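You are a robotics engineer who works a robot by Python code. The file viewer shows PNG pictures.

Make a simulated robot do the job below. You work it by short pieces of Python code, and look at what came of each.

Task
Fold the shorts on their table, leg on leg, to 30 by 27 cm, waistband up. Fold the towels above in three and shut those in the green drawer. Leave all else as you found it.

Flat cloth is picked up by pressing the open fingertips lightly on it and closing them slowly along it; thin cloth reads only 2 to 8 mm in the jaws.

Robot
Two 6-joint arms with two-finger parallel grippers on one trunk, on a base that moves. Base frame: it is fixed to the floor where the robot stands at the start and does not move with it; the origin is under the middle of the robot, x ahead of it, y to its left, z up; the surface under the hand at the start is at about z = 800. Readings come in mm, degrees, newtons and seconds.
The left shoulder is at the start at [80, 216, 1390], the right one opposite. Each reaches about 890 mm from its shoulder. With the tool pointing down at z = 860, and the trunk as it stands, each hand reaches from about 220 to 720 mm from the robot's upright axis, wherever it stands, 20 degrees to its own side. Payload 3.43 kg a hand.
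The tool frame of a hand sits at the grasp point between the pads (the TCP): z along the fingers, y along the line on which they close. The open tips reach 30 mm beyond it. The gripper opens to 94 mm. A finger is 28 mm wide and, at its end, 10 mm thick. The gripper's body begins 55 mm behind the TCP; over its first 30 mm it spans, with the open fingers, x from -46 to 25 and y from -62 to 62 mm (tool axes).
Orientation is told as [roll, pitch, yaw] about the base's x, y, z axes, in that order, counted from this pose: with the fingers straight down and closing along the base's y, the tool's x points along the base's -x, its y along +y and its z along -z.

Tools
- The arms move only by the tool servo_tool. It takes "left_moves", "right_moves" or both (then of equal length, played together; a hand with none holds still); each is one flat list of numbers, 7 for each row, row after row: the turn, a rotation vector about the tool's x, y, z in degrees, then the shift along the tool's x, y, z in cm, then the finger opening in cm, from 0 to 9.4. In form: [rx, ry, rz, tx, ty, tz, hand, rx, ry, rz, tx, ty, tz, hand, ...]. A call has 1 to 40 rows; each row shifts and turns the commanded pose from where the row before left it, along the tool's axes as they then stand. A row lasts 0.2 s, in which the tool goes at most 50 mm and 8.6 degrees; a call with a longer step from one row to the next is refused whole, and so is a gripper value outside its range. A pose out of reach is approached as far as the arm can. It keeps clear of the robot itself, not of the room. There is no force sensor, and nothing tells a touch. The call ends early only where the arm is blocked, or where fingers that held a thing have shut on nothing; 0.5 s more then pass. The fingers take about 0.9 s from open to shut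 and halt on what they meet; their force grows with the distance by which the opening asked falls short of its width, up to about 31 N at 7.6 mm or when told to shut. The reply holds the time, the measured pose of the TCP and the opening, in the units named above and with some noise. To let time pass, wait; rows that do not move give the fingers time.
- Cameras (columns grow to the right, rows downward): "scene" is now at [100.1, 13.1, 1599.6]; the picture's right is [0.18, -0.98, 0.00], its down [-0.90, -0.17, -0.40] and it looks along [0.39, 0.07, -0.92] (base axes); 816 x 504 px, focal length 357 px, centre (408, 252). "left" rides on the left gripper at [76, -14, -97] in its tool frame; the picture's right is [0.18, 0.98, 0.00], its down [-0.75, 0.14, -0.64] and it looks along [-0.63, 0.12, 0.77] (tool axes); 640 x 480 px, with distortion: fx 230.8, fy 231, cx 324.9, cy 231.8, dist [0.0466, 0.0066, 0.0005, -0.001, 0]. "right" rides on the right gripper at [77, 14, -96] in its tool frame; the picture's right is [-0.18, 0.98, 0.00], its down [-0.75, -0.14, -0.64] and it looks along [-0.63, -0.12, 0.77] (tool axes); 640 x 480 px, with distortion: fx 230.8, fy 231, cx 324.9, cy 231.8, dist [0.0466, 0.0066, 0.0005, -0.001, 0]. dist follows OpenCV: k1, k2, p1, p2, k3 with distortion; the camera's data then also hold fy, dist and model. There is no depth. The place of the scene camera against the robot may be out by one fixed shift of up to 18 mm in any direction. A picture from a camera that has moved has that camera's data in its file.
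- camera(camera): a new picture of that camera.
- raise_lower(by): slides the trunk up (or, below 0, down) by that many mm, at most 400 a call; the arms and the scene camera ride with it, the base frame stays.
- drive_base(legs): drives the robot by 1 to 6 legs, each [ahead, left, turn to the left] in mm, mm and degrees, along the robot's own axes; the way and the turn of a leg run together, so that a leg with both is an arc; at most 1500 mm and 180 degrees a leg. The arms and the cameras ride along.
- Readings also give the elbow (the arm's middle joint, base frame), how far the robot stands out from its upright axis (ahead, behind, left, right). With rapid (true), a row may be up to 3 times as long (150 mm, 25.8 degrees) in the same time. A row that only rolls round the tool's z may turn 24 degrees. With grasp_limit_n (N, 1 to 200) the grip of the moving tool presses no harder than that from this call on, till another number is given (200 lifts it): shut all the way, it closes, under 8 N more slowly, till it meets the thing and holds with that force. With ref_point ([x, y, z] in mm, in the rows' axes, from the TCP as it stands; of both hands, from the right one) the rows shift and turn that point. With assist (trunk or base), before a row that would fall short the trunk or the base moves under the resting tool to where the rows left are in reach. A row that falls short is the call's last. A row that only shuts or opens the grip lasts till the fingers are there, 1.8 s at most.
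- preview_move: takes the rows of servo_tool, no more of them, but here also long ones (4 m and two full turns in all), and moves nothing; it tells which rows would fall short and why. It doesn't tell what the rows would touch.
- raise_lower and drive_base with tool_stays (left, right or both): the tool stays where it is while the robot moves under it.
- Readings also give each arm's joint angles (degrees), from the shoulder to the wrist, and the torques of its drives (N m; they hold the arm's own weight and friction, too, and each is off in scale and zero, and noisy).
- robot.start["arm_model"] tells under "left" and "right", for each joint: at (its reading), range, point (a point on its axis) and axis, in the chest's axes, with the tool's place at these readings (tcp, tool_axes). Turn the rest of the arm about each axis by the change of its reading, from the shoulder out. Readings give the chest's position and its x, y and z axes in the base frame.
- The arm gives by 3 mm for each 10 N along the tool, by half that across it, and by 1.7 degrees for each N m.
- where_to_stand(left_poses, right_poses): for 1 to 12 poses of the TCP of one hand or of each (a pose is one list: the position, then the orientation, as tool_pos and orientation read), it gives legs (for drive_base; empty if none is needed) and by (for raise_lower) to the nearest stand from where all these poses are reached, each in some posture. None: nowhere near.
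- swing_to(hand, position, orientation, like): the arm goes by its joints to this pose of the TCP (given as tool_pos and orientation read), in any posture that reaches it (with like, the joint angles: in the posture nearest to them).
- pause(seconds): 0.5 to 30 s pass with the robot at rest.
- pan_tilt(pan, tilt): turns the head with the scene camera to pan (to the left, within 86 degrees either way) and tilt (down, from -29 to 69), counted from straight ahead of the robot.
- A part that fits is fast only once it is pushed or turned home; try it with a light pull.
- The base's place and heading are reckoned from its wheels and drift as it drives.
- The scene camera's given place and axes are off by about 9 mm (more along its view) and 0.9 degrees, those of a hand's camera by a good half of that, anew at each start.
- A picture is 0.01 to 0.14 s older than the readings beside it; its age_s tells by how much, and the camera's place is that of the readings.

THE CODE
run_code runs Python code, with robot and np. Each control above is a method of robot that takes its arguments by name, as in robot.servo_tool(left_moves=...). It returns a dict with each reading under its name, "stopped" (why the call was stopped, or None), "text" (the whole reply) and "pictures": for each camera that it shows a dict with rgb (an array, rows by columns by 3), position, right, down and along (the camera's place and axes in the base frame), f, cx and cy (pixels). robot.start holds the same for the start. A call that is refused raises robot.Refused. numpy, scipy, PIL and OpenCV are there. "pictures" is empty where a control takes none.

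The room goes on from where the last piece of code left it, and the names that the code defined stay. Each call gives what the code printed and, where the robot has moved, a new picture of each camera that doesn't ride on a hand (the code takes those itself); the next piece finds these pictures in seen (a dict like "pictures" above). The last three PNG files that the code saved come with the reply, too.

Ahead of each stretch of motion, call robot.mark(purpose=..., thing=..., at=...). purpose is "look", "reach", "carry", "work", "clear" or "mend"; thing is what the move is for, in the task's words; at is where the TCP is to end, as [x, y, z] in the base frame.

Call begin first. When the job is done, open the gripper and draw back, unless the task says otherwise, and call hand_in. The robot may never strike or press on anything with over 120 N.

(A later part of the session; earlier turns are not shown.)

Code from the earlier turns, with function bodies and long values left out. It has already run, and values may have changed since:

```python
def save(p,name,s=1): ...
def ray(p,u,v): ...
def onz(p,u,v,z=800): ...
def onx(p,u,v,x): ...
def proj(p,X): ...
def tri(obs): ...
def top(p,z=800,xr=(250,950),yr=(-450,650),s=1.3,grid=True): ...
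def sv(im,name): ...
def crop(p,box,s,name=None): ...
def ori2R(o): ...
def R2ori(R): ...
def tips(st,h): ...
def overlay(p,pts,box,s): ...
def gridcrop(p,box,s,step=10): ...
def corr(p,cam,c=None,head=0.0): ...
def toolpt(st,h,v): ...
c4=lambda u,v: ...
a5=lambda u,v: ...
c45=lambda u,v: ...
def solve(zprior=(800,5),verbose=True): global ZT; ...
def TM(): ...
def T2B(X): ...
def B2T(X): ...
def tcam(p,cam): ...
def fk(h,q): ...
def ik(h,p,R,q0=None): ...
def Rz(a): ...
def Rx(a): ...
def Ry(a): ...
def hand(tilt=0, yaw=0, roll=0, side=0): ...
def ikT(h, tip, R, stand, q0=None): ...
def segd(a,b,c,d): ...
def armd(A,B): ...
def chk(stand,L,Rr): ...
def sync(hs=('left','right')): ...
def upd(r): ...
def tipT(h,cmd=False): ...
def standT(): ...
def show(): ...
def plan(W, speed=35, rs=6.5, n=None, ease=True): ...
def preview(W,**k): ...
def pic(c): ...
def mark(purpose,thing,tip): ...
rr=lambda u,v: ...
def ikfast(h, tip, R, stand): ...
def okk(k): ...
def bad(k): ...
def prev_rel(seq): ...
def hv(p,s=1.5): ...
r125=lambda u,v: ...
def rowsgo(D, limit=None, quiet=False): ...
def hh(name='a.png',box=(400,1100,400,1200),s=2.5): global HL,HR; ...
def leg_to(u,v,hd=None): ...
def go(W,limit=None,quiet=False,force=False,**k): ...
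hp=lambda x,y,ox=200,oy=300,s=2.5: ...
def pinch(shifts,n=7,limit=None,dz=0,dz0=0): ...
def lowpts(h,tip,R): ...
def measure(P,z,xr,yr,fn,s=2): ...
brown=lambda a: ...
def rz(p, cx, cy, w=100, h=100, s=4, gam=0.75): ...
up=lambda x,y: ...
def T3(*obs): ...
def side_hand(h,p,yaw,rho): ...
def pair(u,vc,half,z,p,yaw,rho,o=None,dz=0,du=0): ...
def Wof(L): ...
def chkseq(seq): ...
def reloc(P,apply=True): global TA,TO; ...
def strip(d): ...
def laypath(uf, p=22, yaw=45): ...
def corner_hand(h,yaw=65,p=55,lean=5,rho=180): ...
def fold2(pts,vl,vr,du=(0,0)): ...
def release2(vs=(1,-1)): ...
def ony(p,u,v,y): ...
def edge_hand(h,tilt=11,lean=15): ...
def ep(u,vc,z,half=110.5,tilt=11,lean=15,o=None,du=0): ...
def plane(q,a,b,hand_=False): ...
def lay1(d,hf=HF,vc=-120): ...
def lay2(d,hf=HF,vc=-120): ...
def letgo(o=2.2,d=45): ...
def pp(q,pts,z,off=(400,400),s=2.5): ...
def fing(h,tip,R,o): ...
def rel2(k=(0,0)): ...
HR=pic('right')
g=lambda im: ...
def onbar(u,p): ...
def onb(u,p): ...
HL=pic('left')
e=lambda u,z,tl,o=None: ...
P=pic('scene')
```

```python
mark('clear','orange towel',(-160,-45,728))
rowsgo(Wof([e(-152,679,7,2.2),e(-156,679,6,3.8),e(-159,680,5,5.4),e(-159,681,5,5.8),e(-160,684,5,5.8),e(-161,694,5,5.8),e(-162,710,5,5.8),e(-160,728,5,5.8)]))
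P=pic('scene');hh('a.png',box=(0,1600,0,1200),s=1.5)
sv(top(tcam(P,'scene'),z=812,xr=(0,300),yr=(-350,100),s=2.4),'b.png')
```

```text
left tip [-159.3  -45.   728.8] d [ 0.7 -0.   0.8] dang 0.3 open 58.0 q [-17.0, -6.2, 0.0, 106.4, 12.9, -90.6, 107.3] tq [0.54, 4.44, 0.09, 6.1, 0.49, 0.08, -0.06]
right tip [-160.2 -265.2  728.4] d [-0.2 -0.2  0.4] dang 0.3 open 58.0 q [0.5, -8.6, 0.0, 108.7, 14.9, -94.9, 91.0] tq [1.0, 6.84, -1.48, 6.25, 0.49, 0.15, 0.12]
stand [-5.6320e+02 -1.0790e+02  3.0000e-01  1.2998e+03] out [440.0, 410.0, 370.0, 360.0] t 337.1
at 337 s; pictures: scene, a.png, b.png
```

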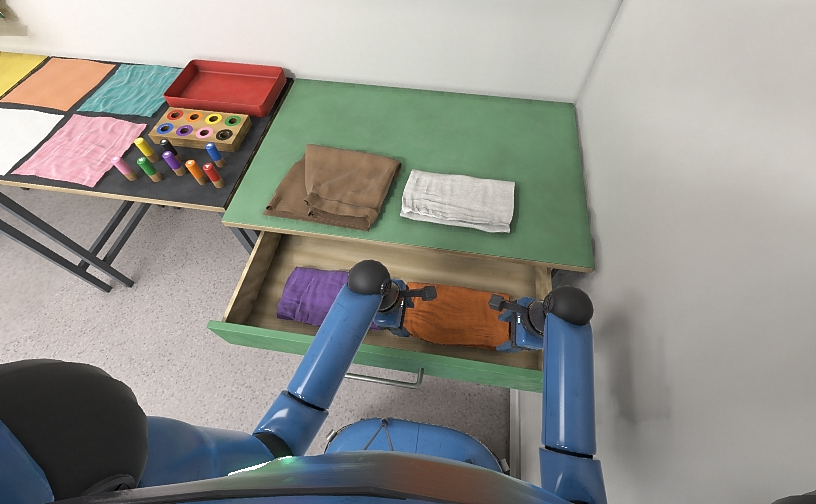

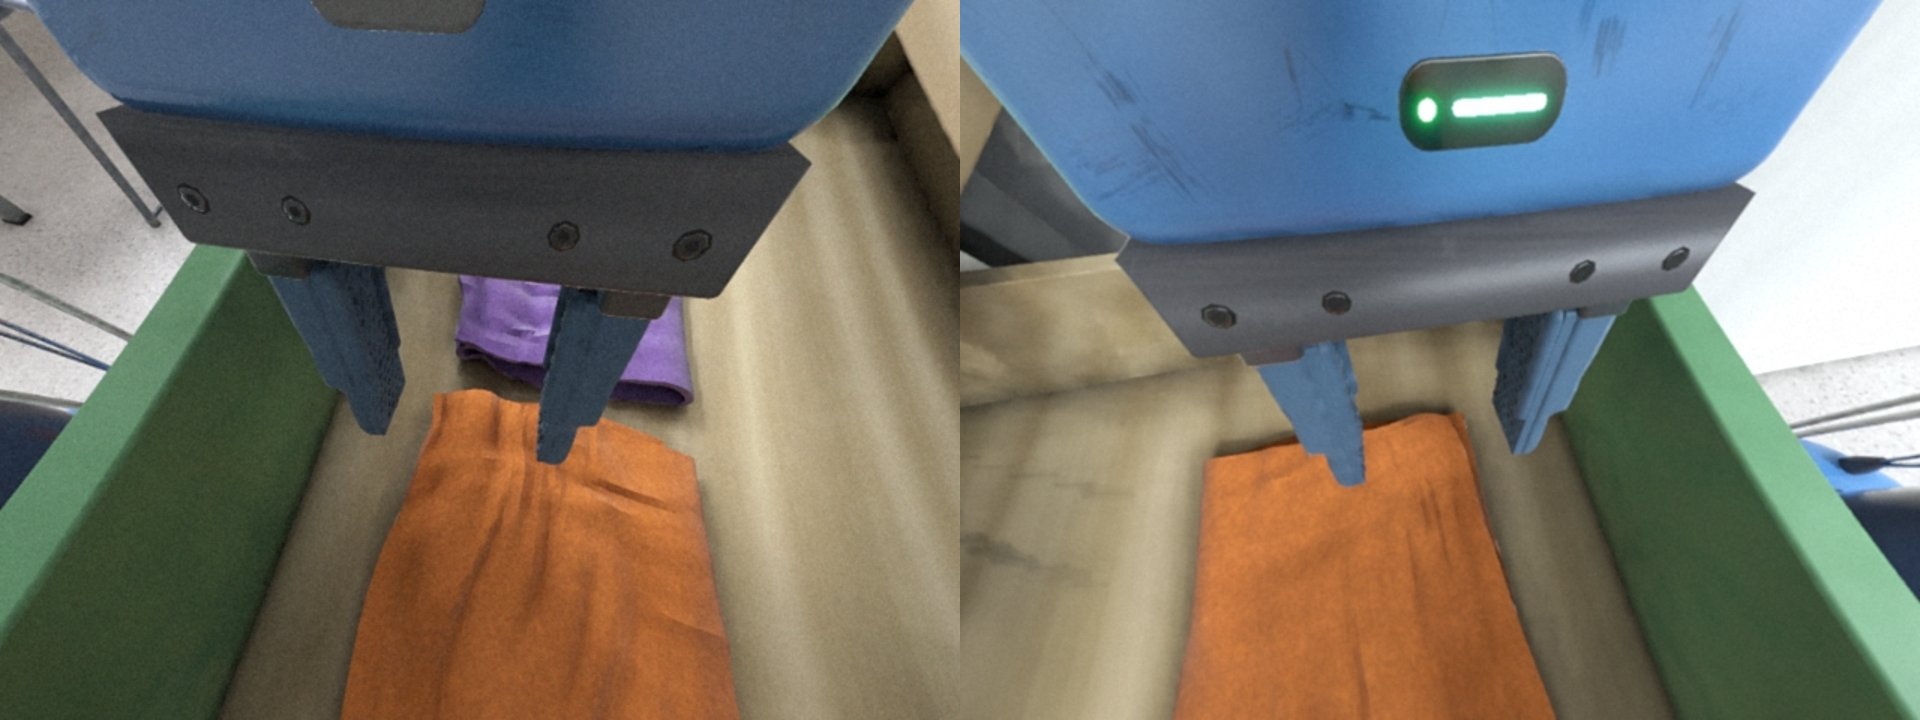

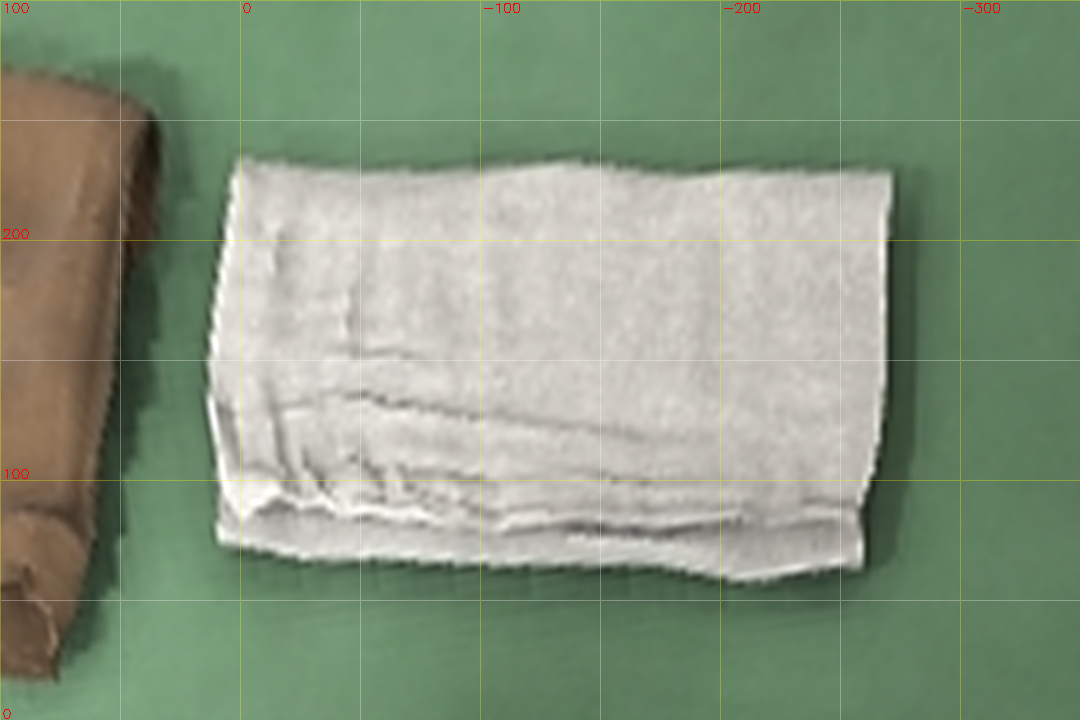

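```python
mark('reach','white towel',(97,-19,811))
go({'left':[((-125,-41,800),edge_hand('left',10),6.0),((-30,-30,852),edge_hand('left',14),6.3),((88,-19,850),edge_hand('left'),6.4)],'right':[((-125,-260,800),edge_hand('right',10),6.0),((-32,-247,852),edge_hand('right',14),6.3),((82,-233,850),edge_hand('right'),6.4)]},speed=36)
hh('a.png',box=(400,1000,400,1200),s=2.5)
P=pic('scene');sv(top(tcam(P,'scene'),z=672,xr=(-300,100),yr=(-400,400),s=1.5),'b.png')
```

```text
left tip [ 88.6 -19.  850.6] d [0.6 0.  0.6] dang 0.2 open 63.9 q [-7.2, 31.1, 0.0, 77.2, 13.8, -95.4, 98.4] tq [0.09, 14.65, -0.15, 6.82, 0.4, 0.2, 0.04]
right tip [  82.4 -233.3  850.5] d [ 0.4 -0.3  0.5] dang 0.3 open 63.9 q [-3.1, 29.5, 0.0, 80.1, 14.2, -97.7, 95.1] tq [1.12, 17.7, -1.4, 6.41, 0.37, 0.41, 0.18]
stand [-5.6320e+02 -1.0790e+02  3.0000e-01  1.2998e+03] out [690.0, 410.0, 370.0, 360.0] t 339.7
at 340 s; pictures: scene, a.png, b.png
```

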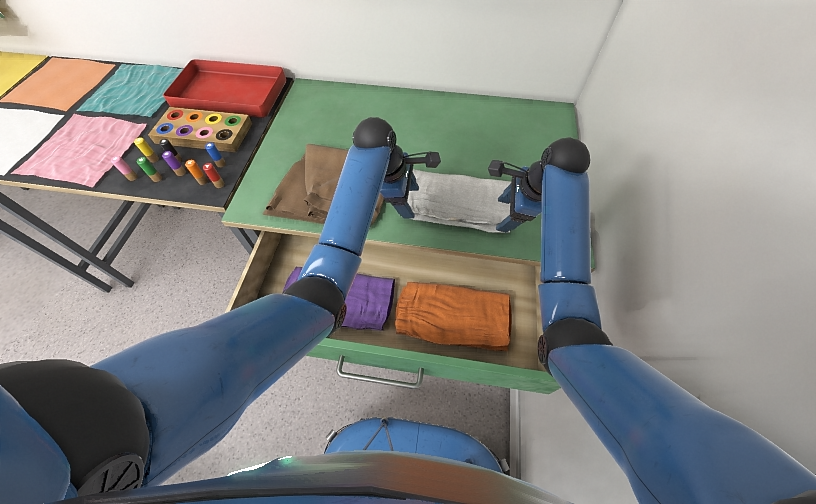

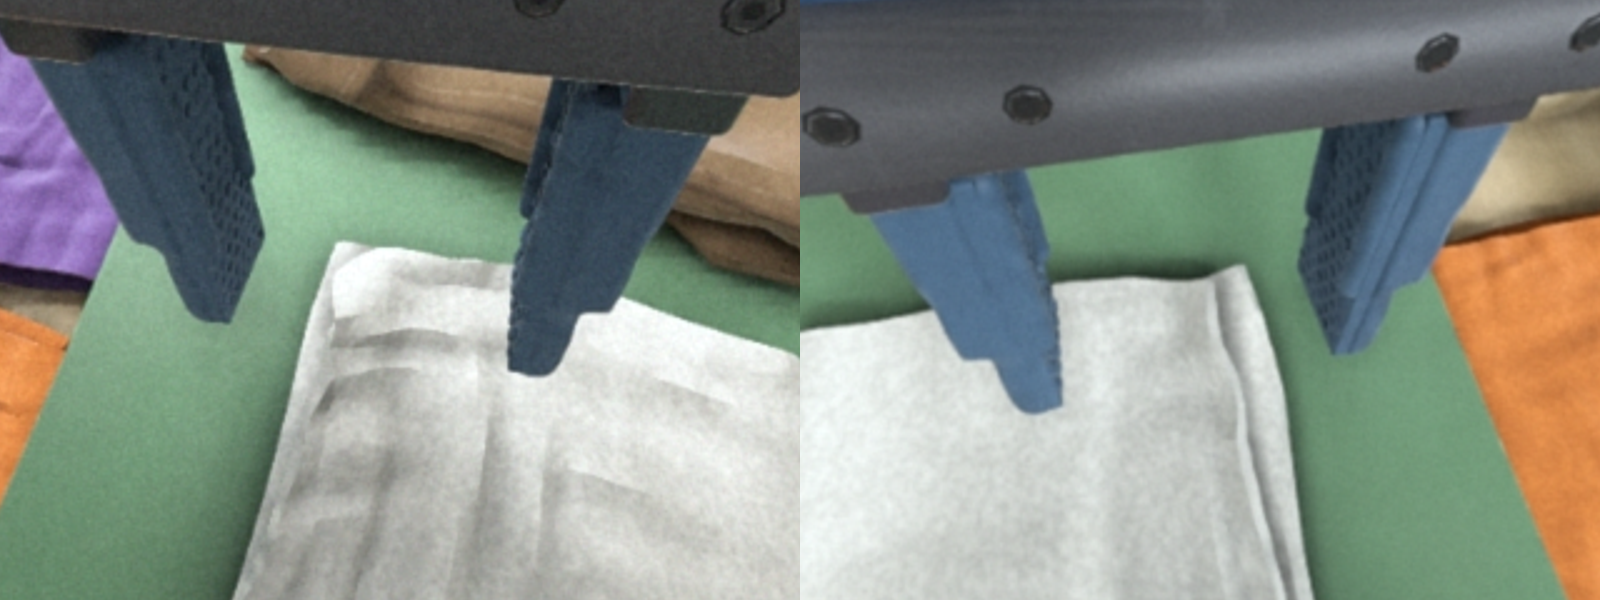

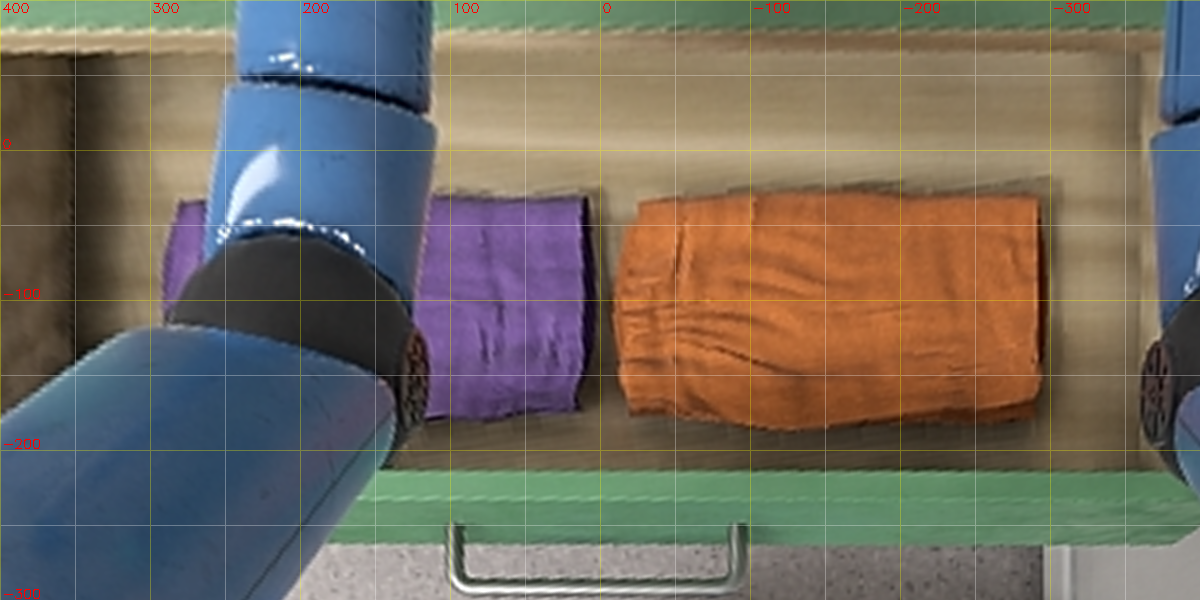

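```python
ql=tcam(HL,'left');qr=tcam(HR,'right')
print('L fold',pp(ql,[(335,243),(312,300),(292,360),(270,460)],806),'flap',pp(ql,[(335,280),(330,370),(300,450)],820),'side',pp(ql,[(400,250),(505,264)],816))
print('R fold',pp(qr,[(445,265),(462,310),(482,380),(492,450)],806),'flap',pp(qr,[(415,285),(428,350),(445,430)],818),'side',pp(qr,[(380,281),(260,283)],816))
```

```text
L fold [[74.3, 9.0, 806.0], [71.3, -11.5, 806.0], [69.7, -31.0, 806.0], [70.5, -59.0, 806.0]] flap [[77.2, -7.8, 820.0], [81.5, -33.7, 820.0], [78.2, -55.3, 820.0]] side [[95.2, 7.6, 816.0], [129.4, 10.7, 816.0]]
R fold [[64.0, -262.6, 806.0], [62.2, -246.2, 806.0], [61.4, -223.4, 806.0], [63.6, -203.5, 806.0]] flap [[75.1, -254.0, 818.0], [75.4, -233.3, 818.0], [75.5, -210.5, 818.0]] side [[85.9, -258.6, 816.0], [125.3, -267.2, 816.0]]
at 340 s; pictures: none, as the robot has not moved
```

```python
go({'left':[((98.5,-19,811.3),edge_hand('left'),6.4)],'right':[((90,-234,811.3),edge_hand('right'),6.4)]},speed=24)
hh('b.png',box=(400,1000,400,1200),s=2.5)
pinch({'left':(14,0,0),'right':(14,0,0)},n=6,dz=-3.8,dz0=-0.5)
hh('a.png',box=(400,1000,400,1200),s=2.5)
```

```text
left tip [ 98.9 -18.4 812.2] d [0.4 0.6 0.9] dang 0.2 open 63.9 q [-7.0, 32.0, 0.0, 68.7, 13.8, -88.0, 96.5] tq [0.15, 14.87, -0.05, 7.0, 0.32, 0.32, 0.02]
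right tip [  90.5 -233.7  812.1] d [0.5 0.3 0.8] dang 0.3 open 63.9 q [-3.1, 29.7, 0.0, 72.7, 14.1, -90.6, 93.3] tq [0.61, 17.72, -1.45, 6.75, 0.36, 0.24, 0.17]
stand [-5.6320e+02 -1.0800e+02  3.0000e-01  1.2998e+03] out [700.0, 410.0, 370.0, 360.0] t 340.9
left tip [113.1 -19.7 812.8] d [ 0.6 -0.7  5.8] dang 0.4 open 12.1 q [-6.9, 34.8, 0.0, 63.7, 13.9, -85.7, 95.9] tq [1.49, 11.27, -0.31, 3.32, -0.35, -0.03, -0.11]
right tip [ 103.6 -234.2  810.3] d [-0.4 -0.2  3.3] dang 0.3 open 8.7 q [-2.9, 32.4, 0.0, 67.6, 14.2, -88.5, 92.6] tq [1.0, 16.85, -1.33, 4.7, 0.04, 0.2, 0.16]
stand [-5.6320e+02 -1.0800e+02  2.0000e-01  1.2999e+03] out [710.0, 410.0, 370.0, 360.0] t 343.9
at 344 s; pictures: scene, b.png, a.png
```

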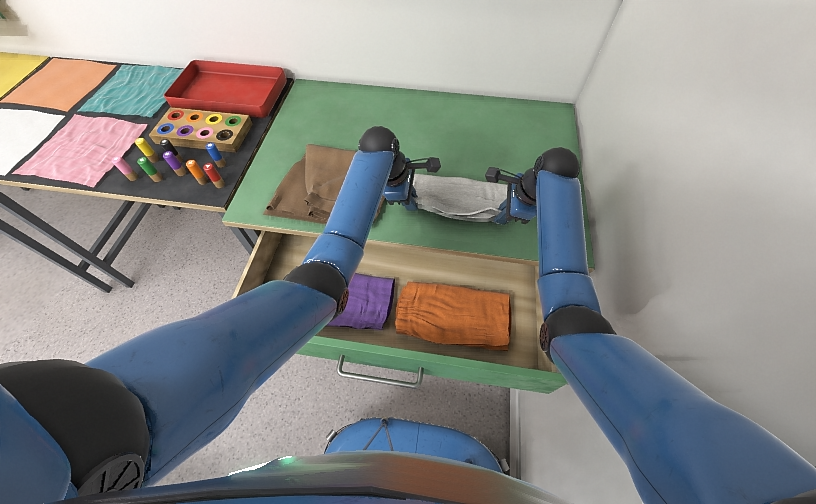

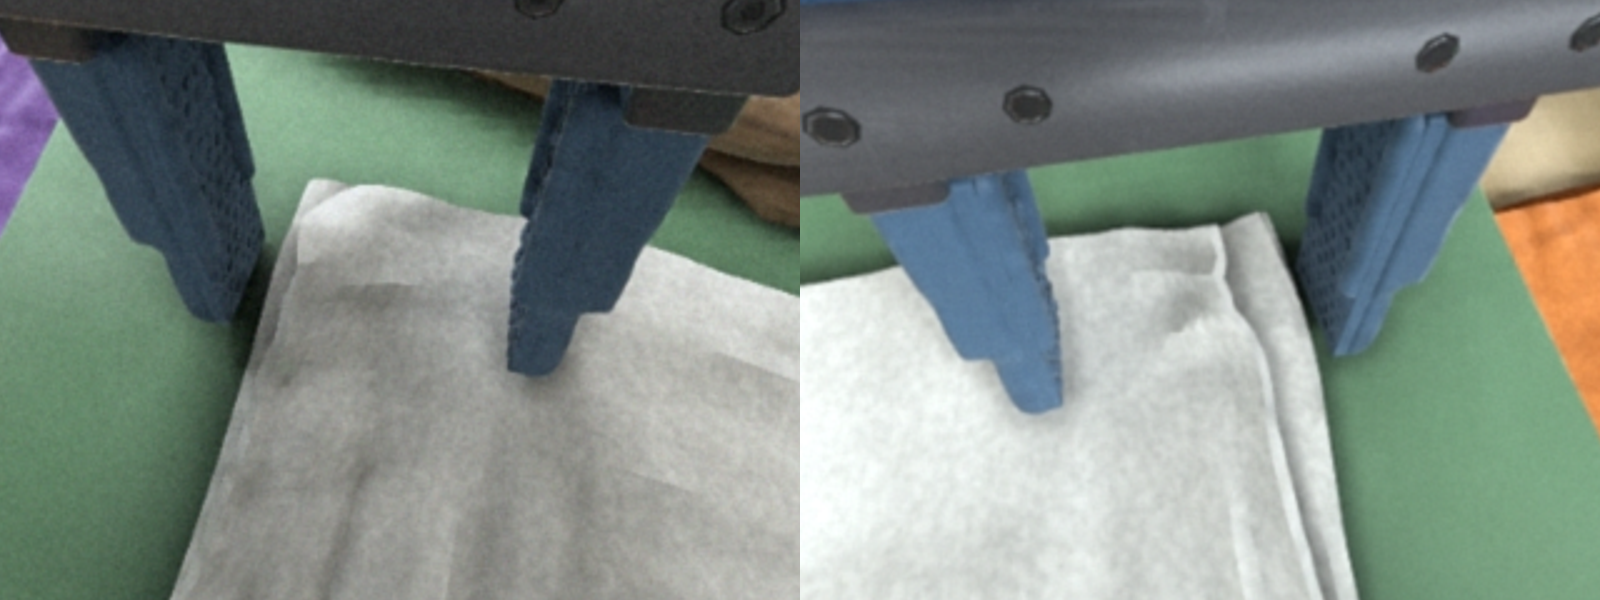

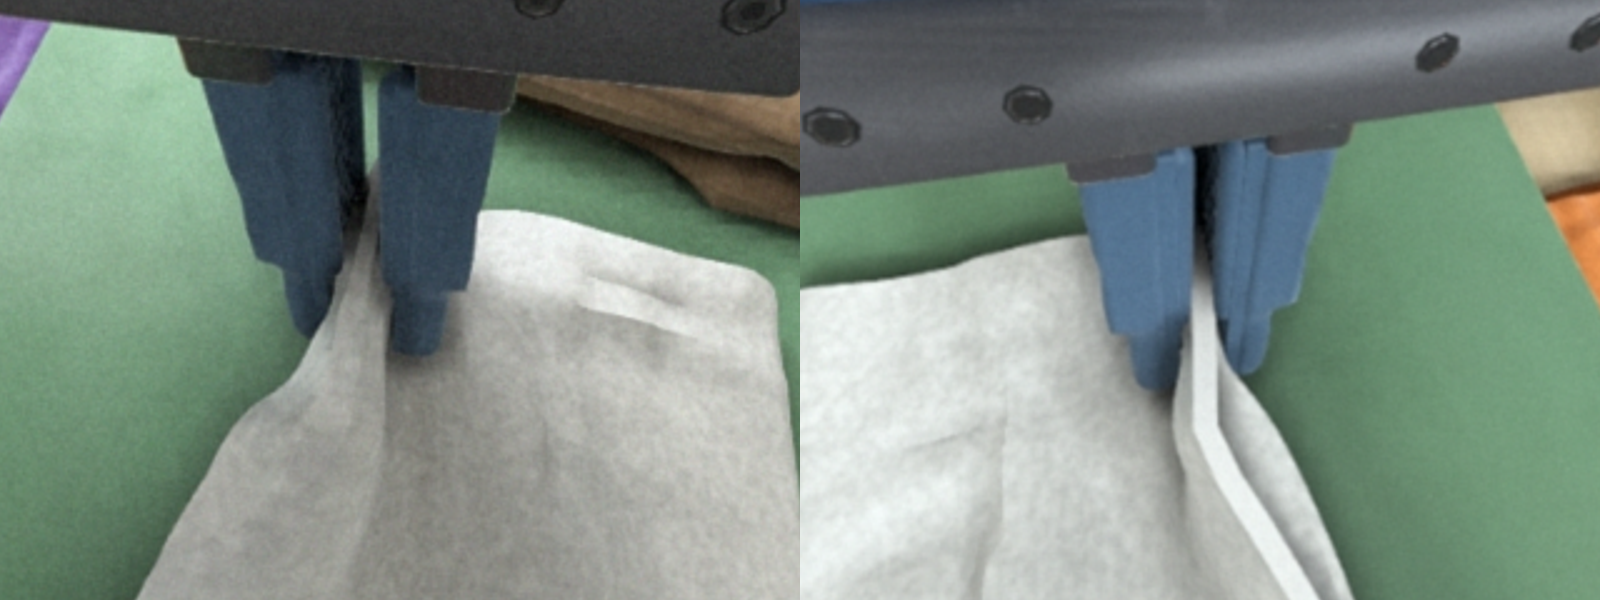

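```python
HW=107.5
mark('carry','white towel',(-148,-45,700))
go(Wof([ep(120,-127,865,half=HW,tilt=15,du=4),ep(128,-129,925,half=HW,tilt=24,du=2),ep(100,-134,956,half=HW,tilt=28)]),speed=26)
hh('a.png',box=(300,1200,300,1300),s=2.5)
P=pic('scene');sv(gridcrop(P,(370,130,560,270),6,step=20),'b.png')
```

```text
left tip [100.1 -27.3 956.3] d [ 0.1 -0.8  0.3] dang 0.1 open 10.5 q [-9.0, 28.4, 0.0, 98.0, 10.8, -96.7, 99.2] tq [0.79, 14.27, -0.14, 6.26, 0.25, 0.7, -0.08]
right tip [ 100.4 -241.7  956. ] d [ 0.4 -0.2  0. ] dang 0.3 open 8.4 q [-2.4, 27.6, 0.0, 99.4, 14.0, -98.5, 94.4] tq [1.01, 17.47, -1.43, 6.22, 0.32, 0.86, 0.13]
stand [-5.6320e+02 -1.0800e+02  3.0000e-01  1.2998e+03] out [680.0, 410.0, 370.0, 360.0] t 346.1
at 348 s; pictures: scene, a.png, b.png
```

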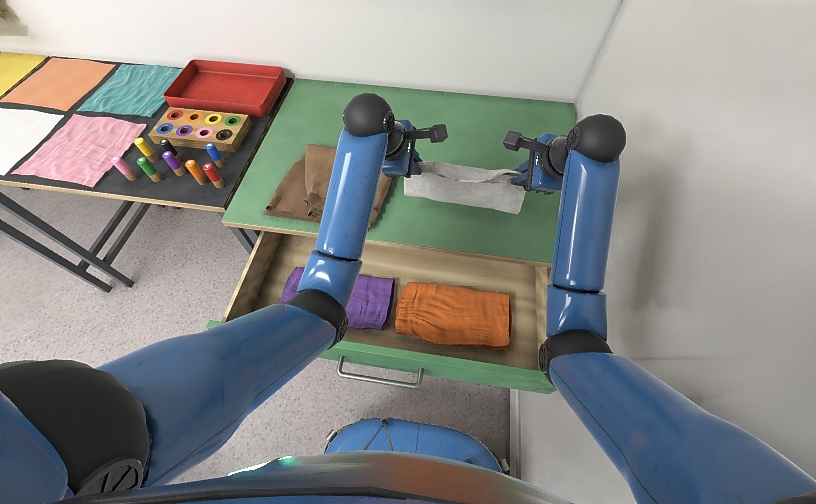

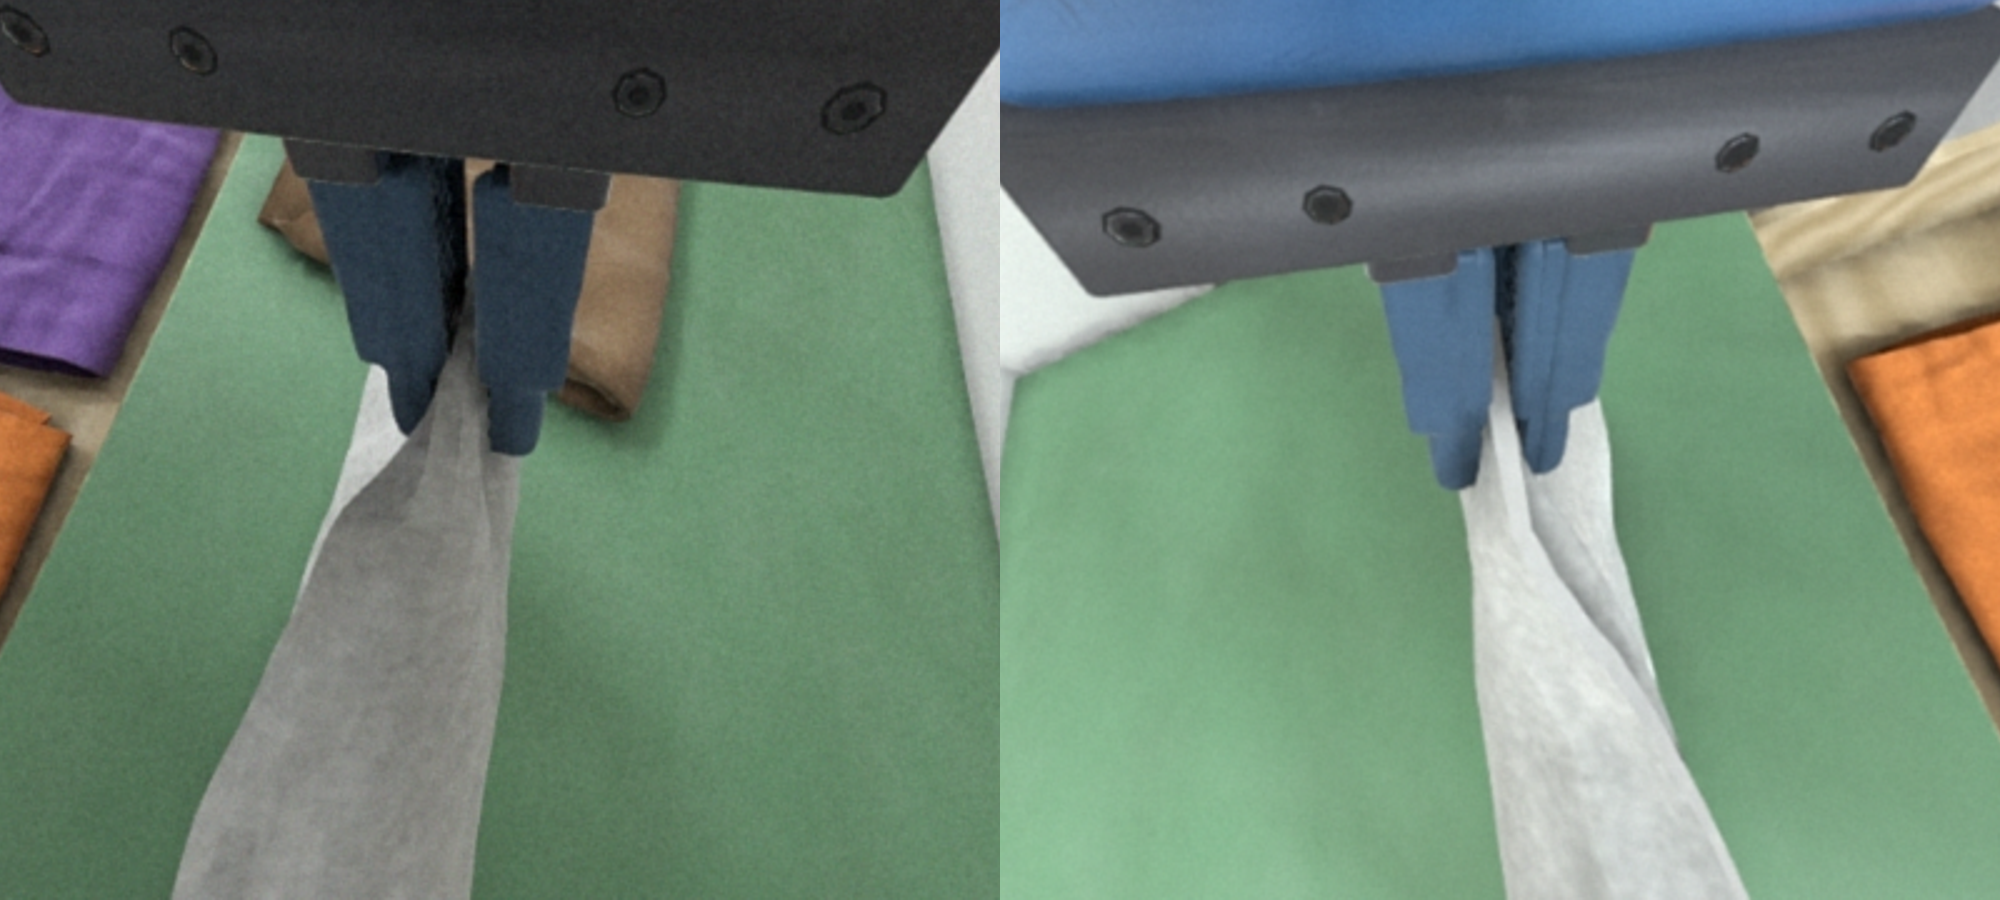

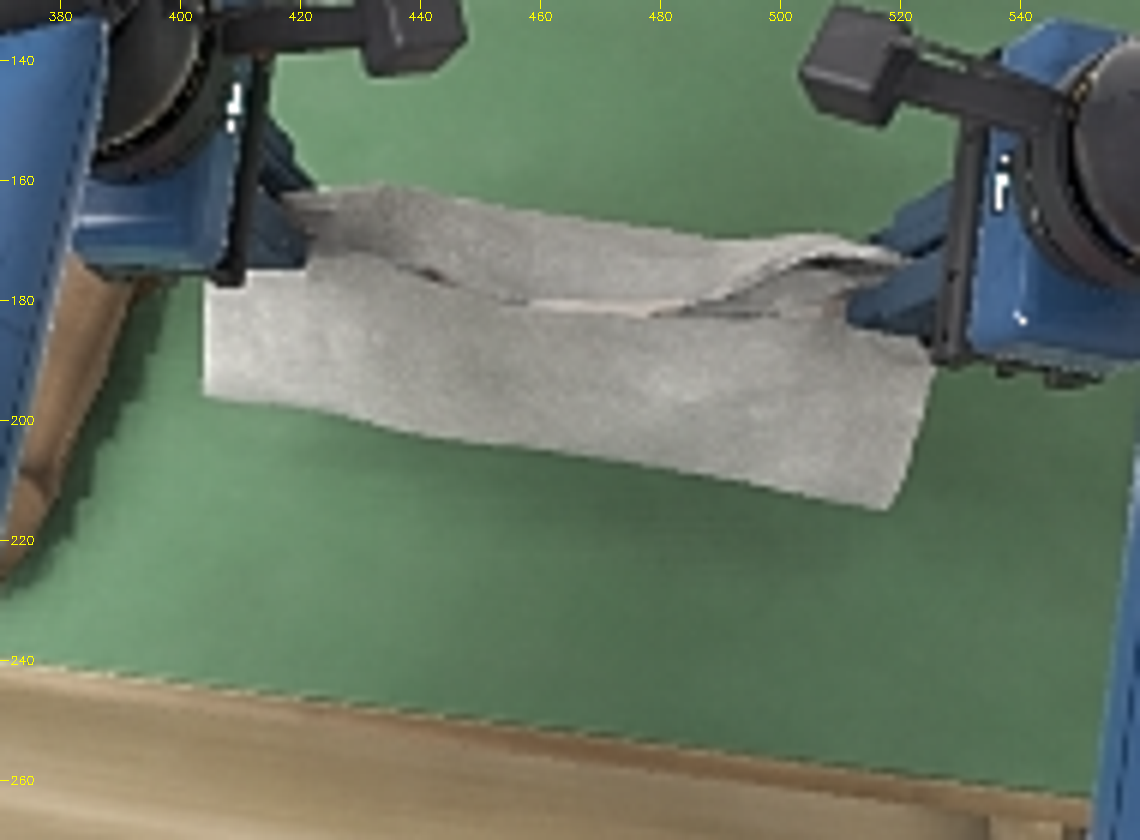

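```python
w=lambda u,z,tl,o=None,vc=-153:ep(u,vc,z,half=HW,tilt=tl,o=o)
go(Wof([w(25,955,30,vc=-146),w(-27,922,27,vc=-152),w(-27,835,16)]),speed=26)
hh('a.png',box=(300,1200,300,1300),s=2.5)
P=pic('scene');sv(gridcrop(P,(370,220,560,360),6,step=20),'b.png')
```

```text
left tip [-26.4 -45.8 835.4] d [ 0.6 -0.3  0.4] dang 0.2 open 10.2 q [-13.4, 10.4, 0.0, 105.1, 11.2, -96.3, 104.0] tq [0.41, 9.0, -0.01, 6.84, 0.28, 0.18, 0.01]
right tip [ -27.2 -260.8  835.6] d [-0.2 -0.3  0.6] dang 0.2 open 8.1 q [-0.2, 8.5, 0.0, 107.7, 15.0, -99.7, 92.8] tq [1.1, 11.41, -1.43, 6.59, 0.34, 0.29, 0.19]
stand [-5.6320e+02 -1.0790e+02  3.0000e-01  1.2998e+03] out [560.0, 410.0, 370.0, 360.0] t 352.1
at 353 s; pictures: scene, a.png, b.png
```

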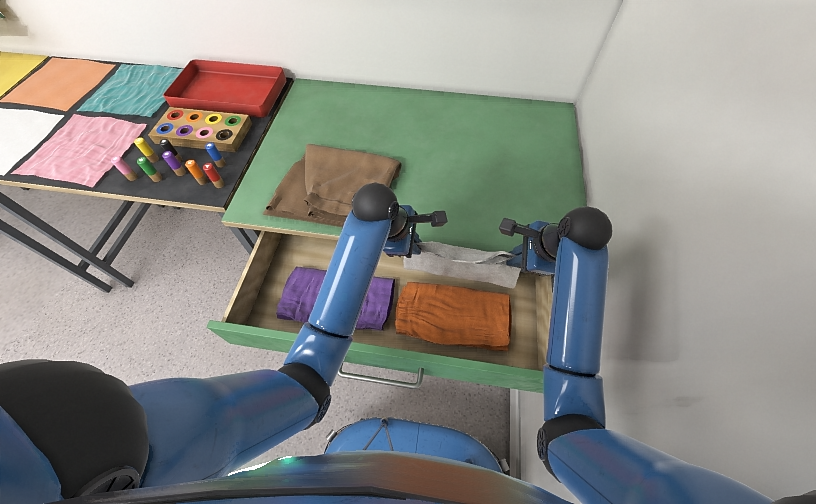

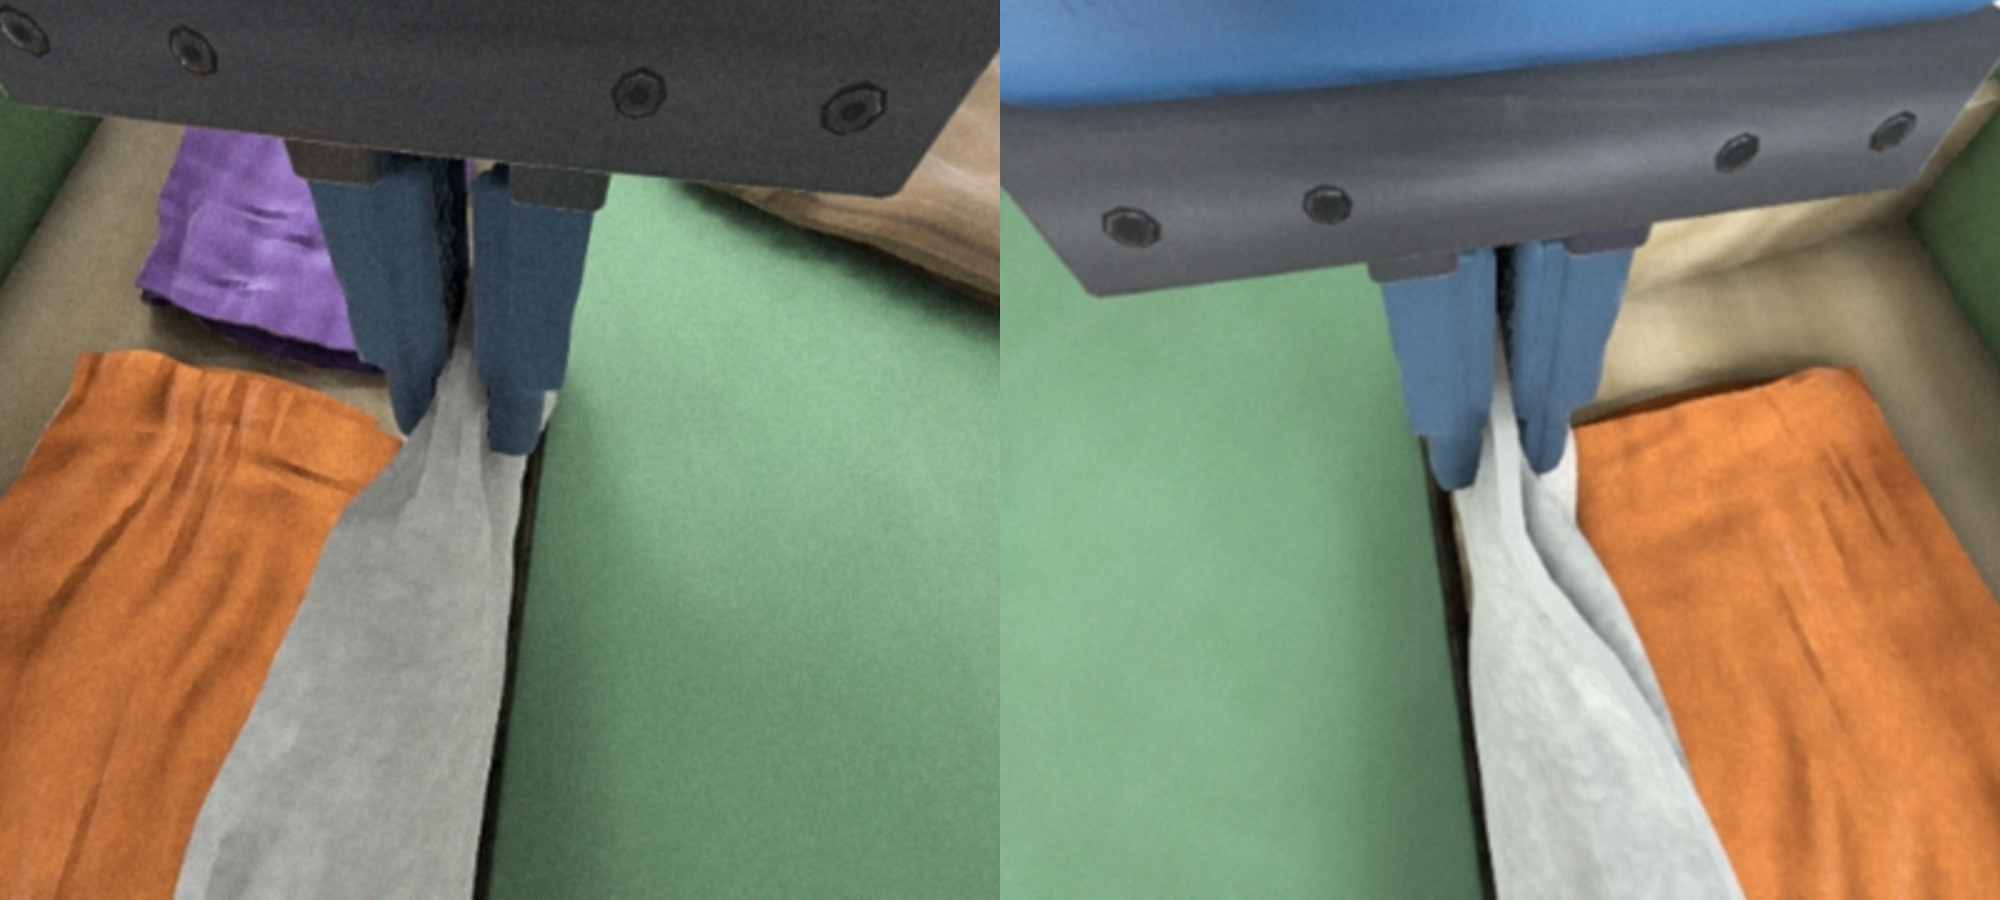

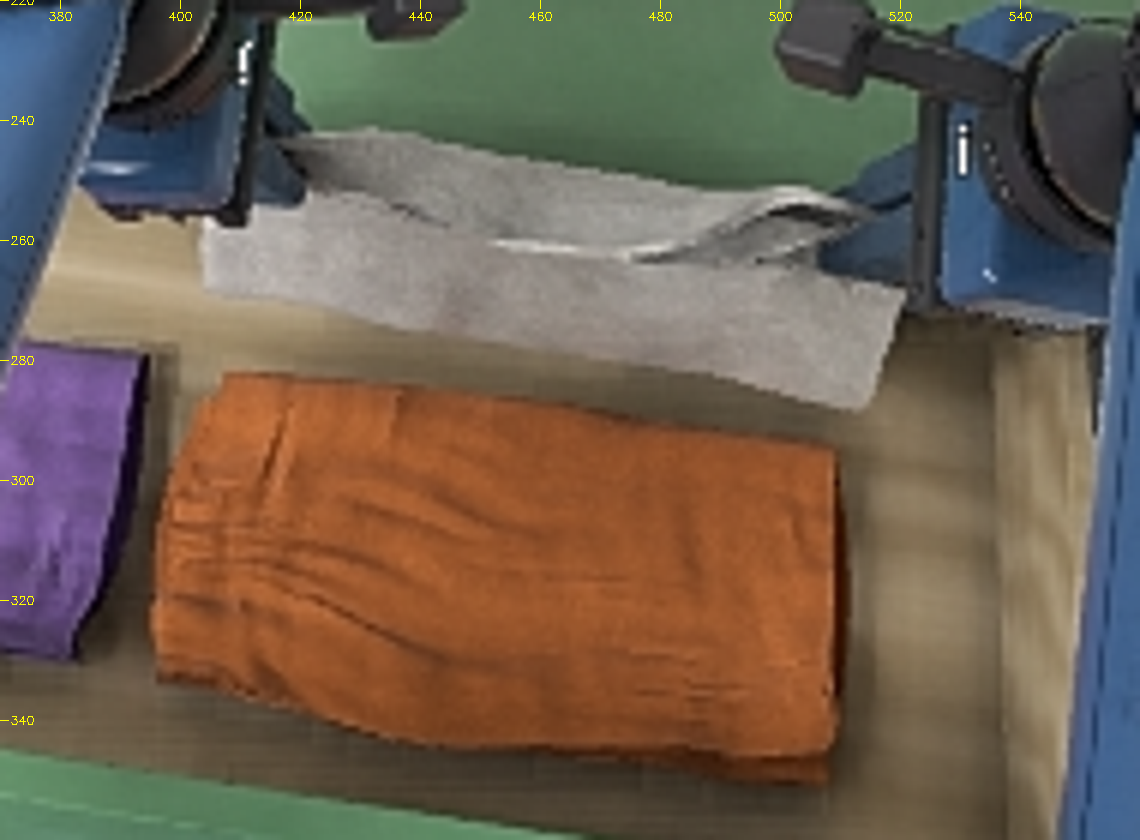

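```python
qs=tcam(P,'scene')
print('white',[[onz(qs,x,y,z).round().tolist() for x,y in[(404,268),(460,277),(514,288)]] for z in(705,715,725)])
print('orange far',[onz(qs,x,y,678).round().tolist() for x,y in[(407,282),(460,287),(509,295)]],'near',[onz(qs,x,y,668).round().tolist() for x,y in[(396,333),(450,344.5),(508,350.5)]])
```

```text
white [[[-13.0, -15.0, 705.0], [-17.0, -160.0, 705.0], [-28.0, -297.0, 705.0]], [[-18.0, -16.0, 715.0], [-23.0, -160.0, 715.0], [-33.0, -294.0, 715.0]], [[-24.0, -17.0, 725.0], [-28.0, -159.0, 725.0], [-38.0, -292.0, 725.0]]]
orange far [[-39.0, -26.0, 678.0], [-32.0, -165.0, 678.0], [-36.0, -291.0, 678.0]] near [[-175.0, -20.0, 668.0], [-184.0, -154.0, 668.0], [-177.0, -292.0, 668.0]]
at 353 s; pictures: none, as the robot has not moved
```

```python
W=[ep(-40,-153,812,half=HW,tilt=15,du=-4),ep(-56,-153,792,half=HW,tilt=14,du=-3),ep(-94,-153,763,half=HW,tilt=12,du=-1),w(-129,729,10),w(-149,701,8)]
go(Wof(W),speed=20)
P=pic('scene');hh('a.png',box=(0,1600,0,1200),s=1.5)
sv(top(tcam(P,'scene'),z=688,xr=(-300,100),yr=(-400,100),s=2),'b.png')
```

```text
left tip [-148.6  -45.6  701.5] d [ 0.4 -0.1  0.5] dang 0.4 open 9.9 q [-17.1, -6.5, 0.0, 101.4, 12.2, -82.7, 105.7] tq [0.66, 3.63, 0.01, 6.55, 0.37, -0.13, 0.01]
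right tip [-149.2 -260.8  701.3] d [-0.2 -0.3  0.3] dang 0.1 open 7.8 q [-0.3, -8.7, 0.0, 103.7, 14.9, -87.0, 89.6] tq [0.67, 6.09, -1.49, 6.42, 0.28, 0.09, 0.18]
stand [-5.6320e+02 -1.0790e+02  3.0000e-01  1.2998e+03] out [450.0, 410.0, 370.0, 360.0] t 355.4
at 355 s; pictures: scene, a.png, b.png
```

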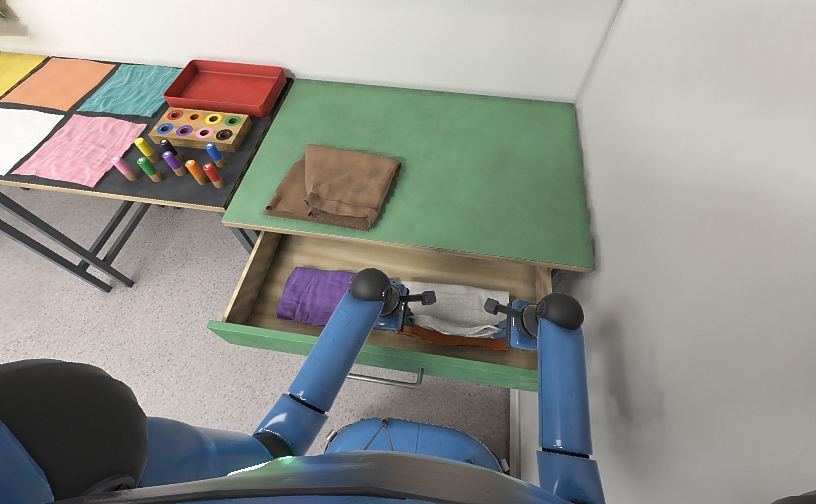

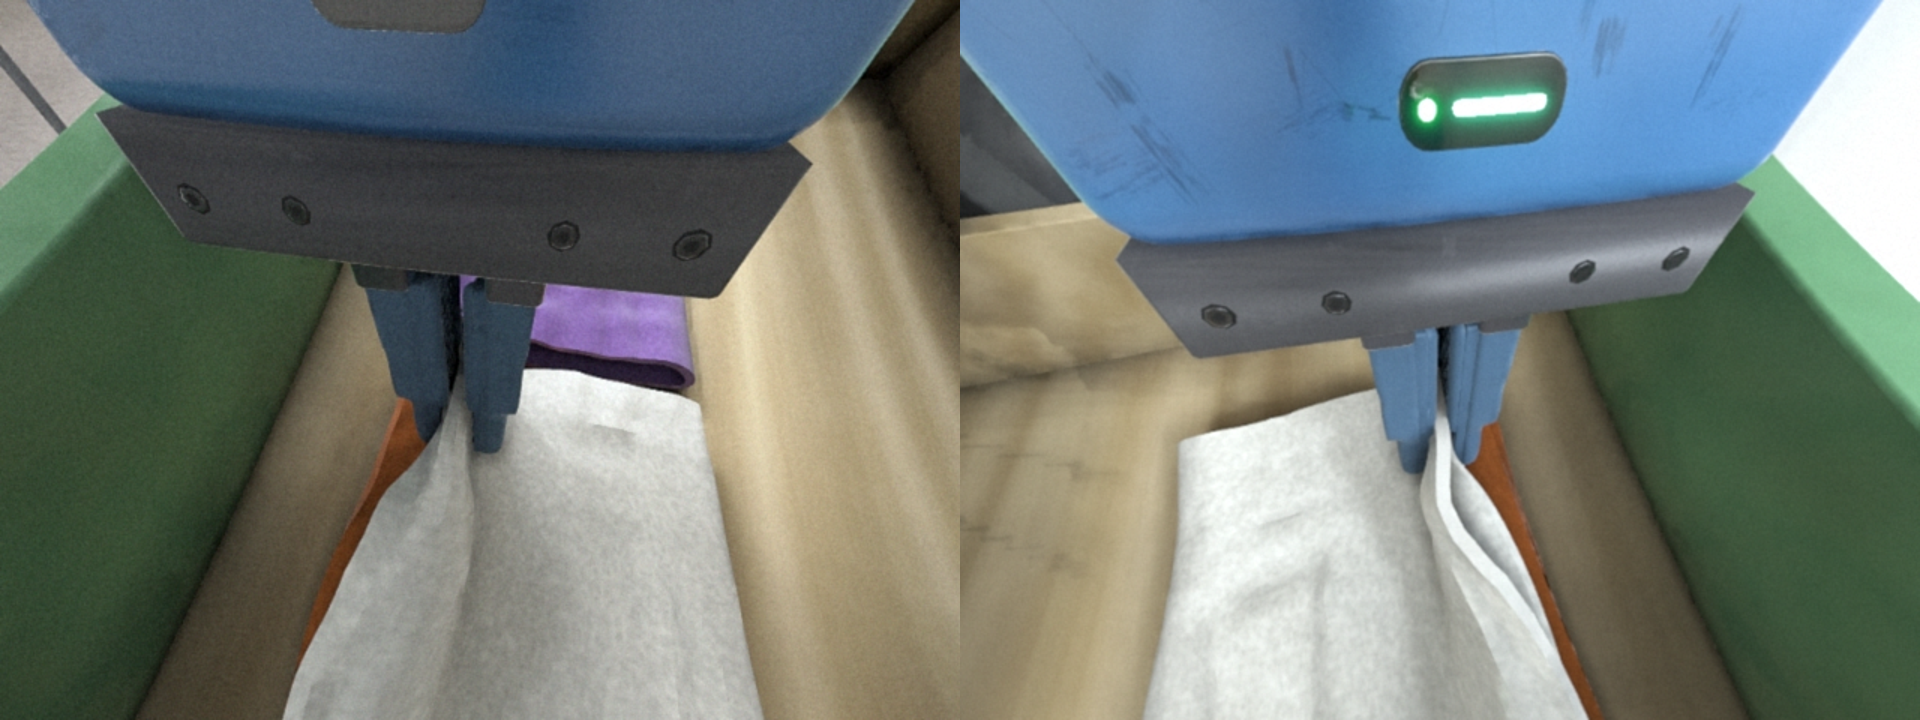

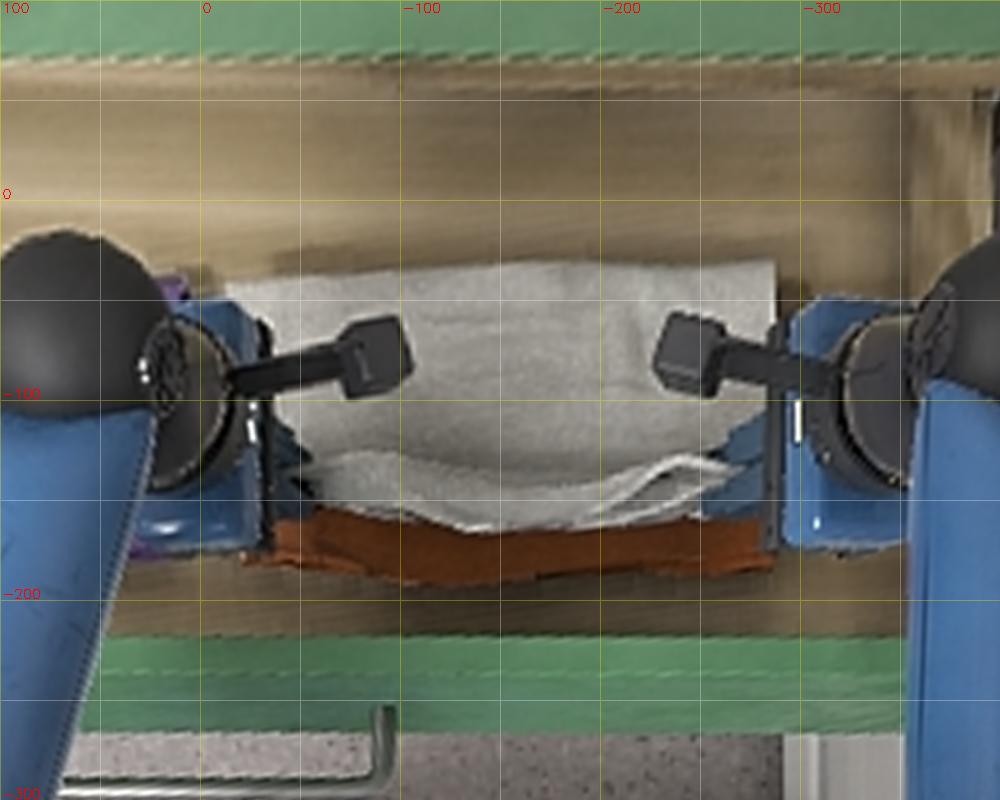

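```python
mark('clear','white towel',(-162,-45,748))
rowsgo(Wof([w(-152,700,7,2.2),w(-156,700,6,3.8),w(-159,701,5,5.4),w(-159,702,5,6.2),w(-160,705,5,6.2),w(-161,715,5,6.2),w(-162,731,5,6.2),w(-163,749,6,6.2)]))
P=pic('scene');hh('a.png',box=(0,1600,0,1200),s=1.5)
sv(top(tcam(P,'scene'),z=690,xr=(-300,100),yr=(-400,100),s=2),'b.png')
```

```text
left tip [-162.9  -45.5  749.2] d [0.1 0.  0.2] dang 0.2 open 62.0 q [-17.5, -7.0, 0.0, 110.7, 12.6, -93.3, 108.5] tq [0.38, 4.39, 0.07, 6.3, 0.4, 0.29, -0.07]
right tip [-163.4 -260.3  749.5] d [-0.4  0.2  0.5] dang 0.1 open 62.0 q [-0.2, -9.4, 0.0, 113.0, 15.2, -97.4, 92.5] tq [0.95, 6.58, -1.39, 5.99, 0.45, 0.25, 0.09]
stand [-5.6320e+02 -1.0790e+02  3.0000e-01  1.2998e+03] out [440.0, 410.0, 370.0, 360.0] t 357.6
at 358 s; pictures: scene, a.png, b.png
```

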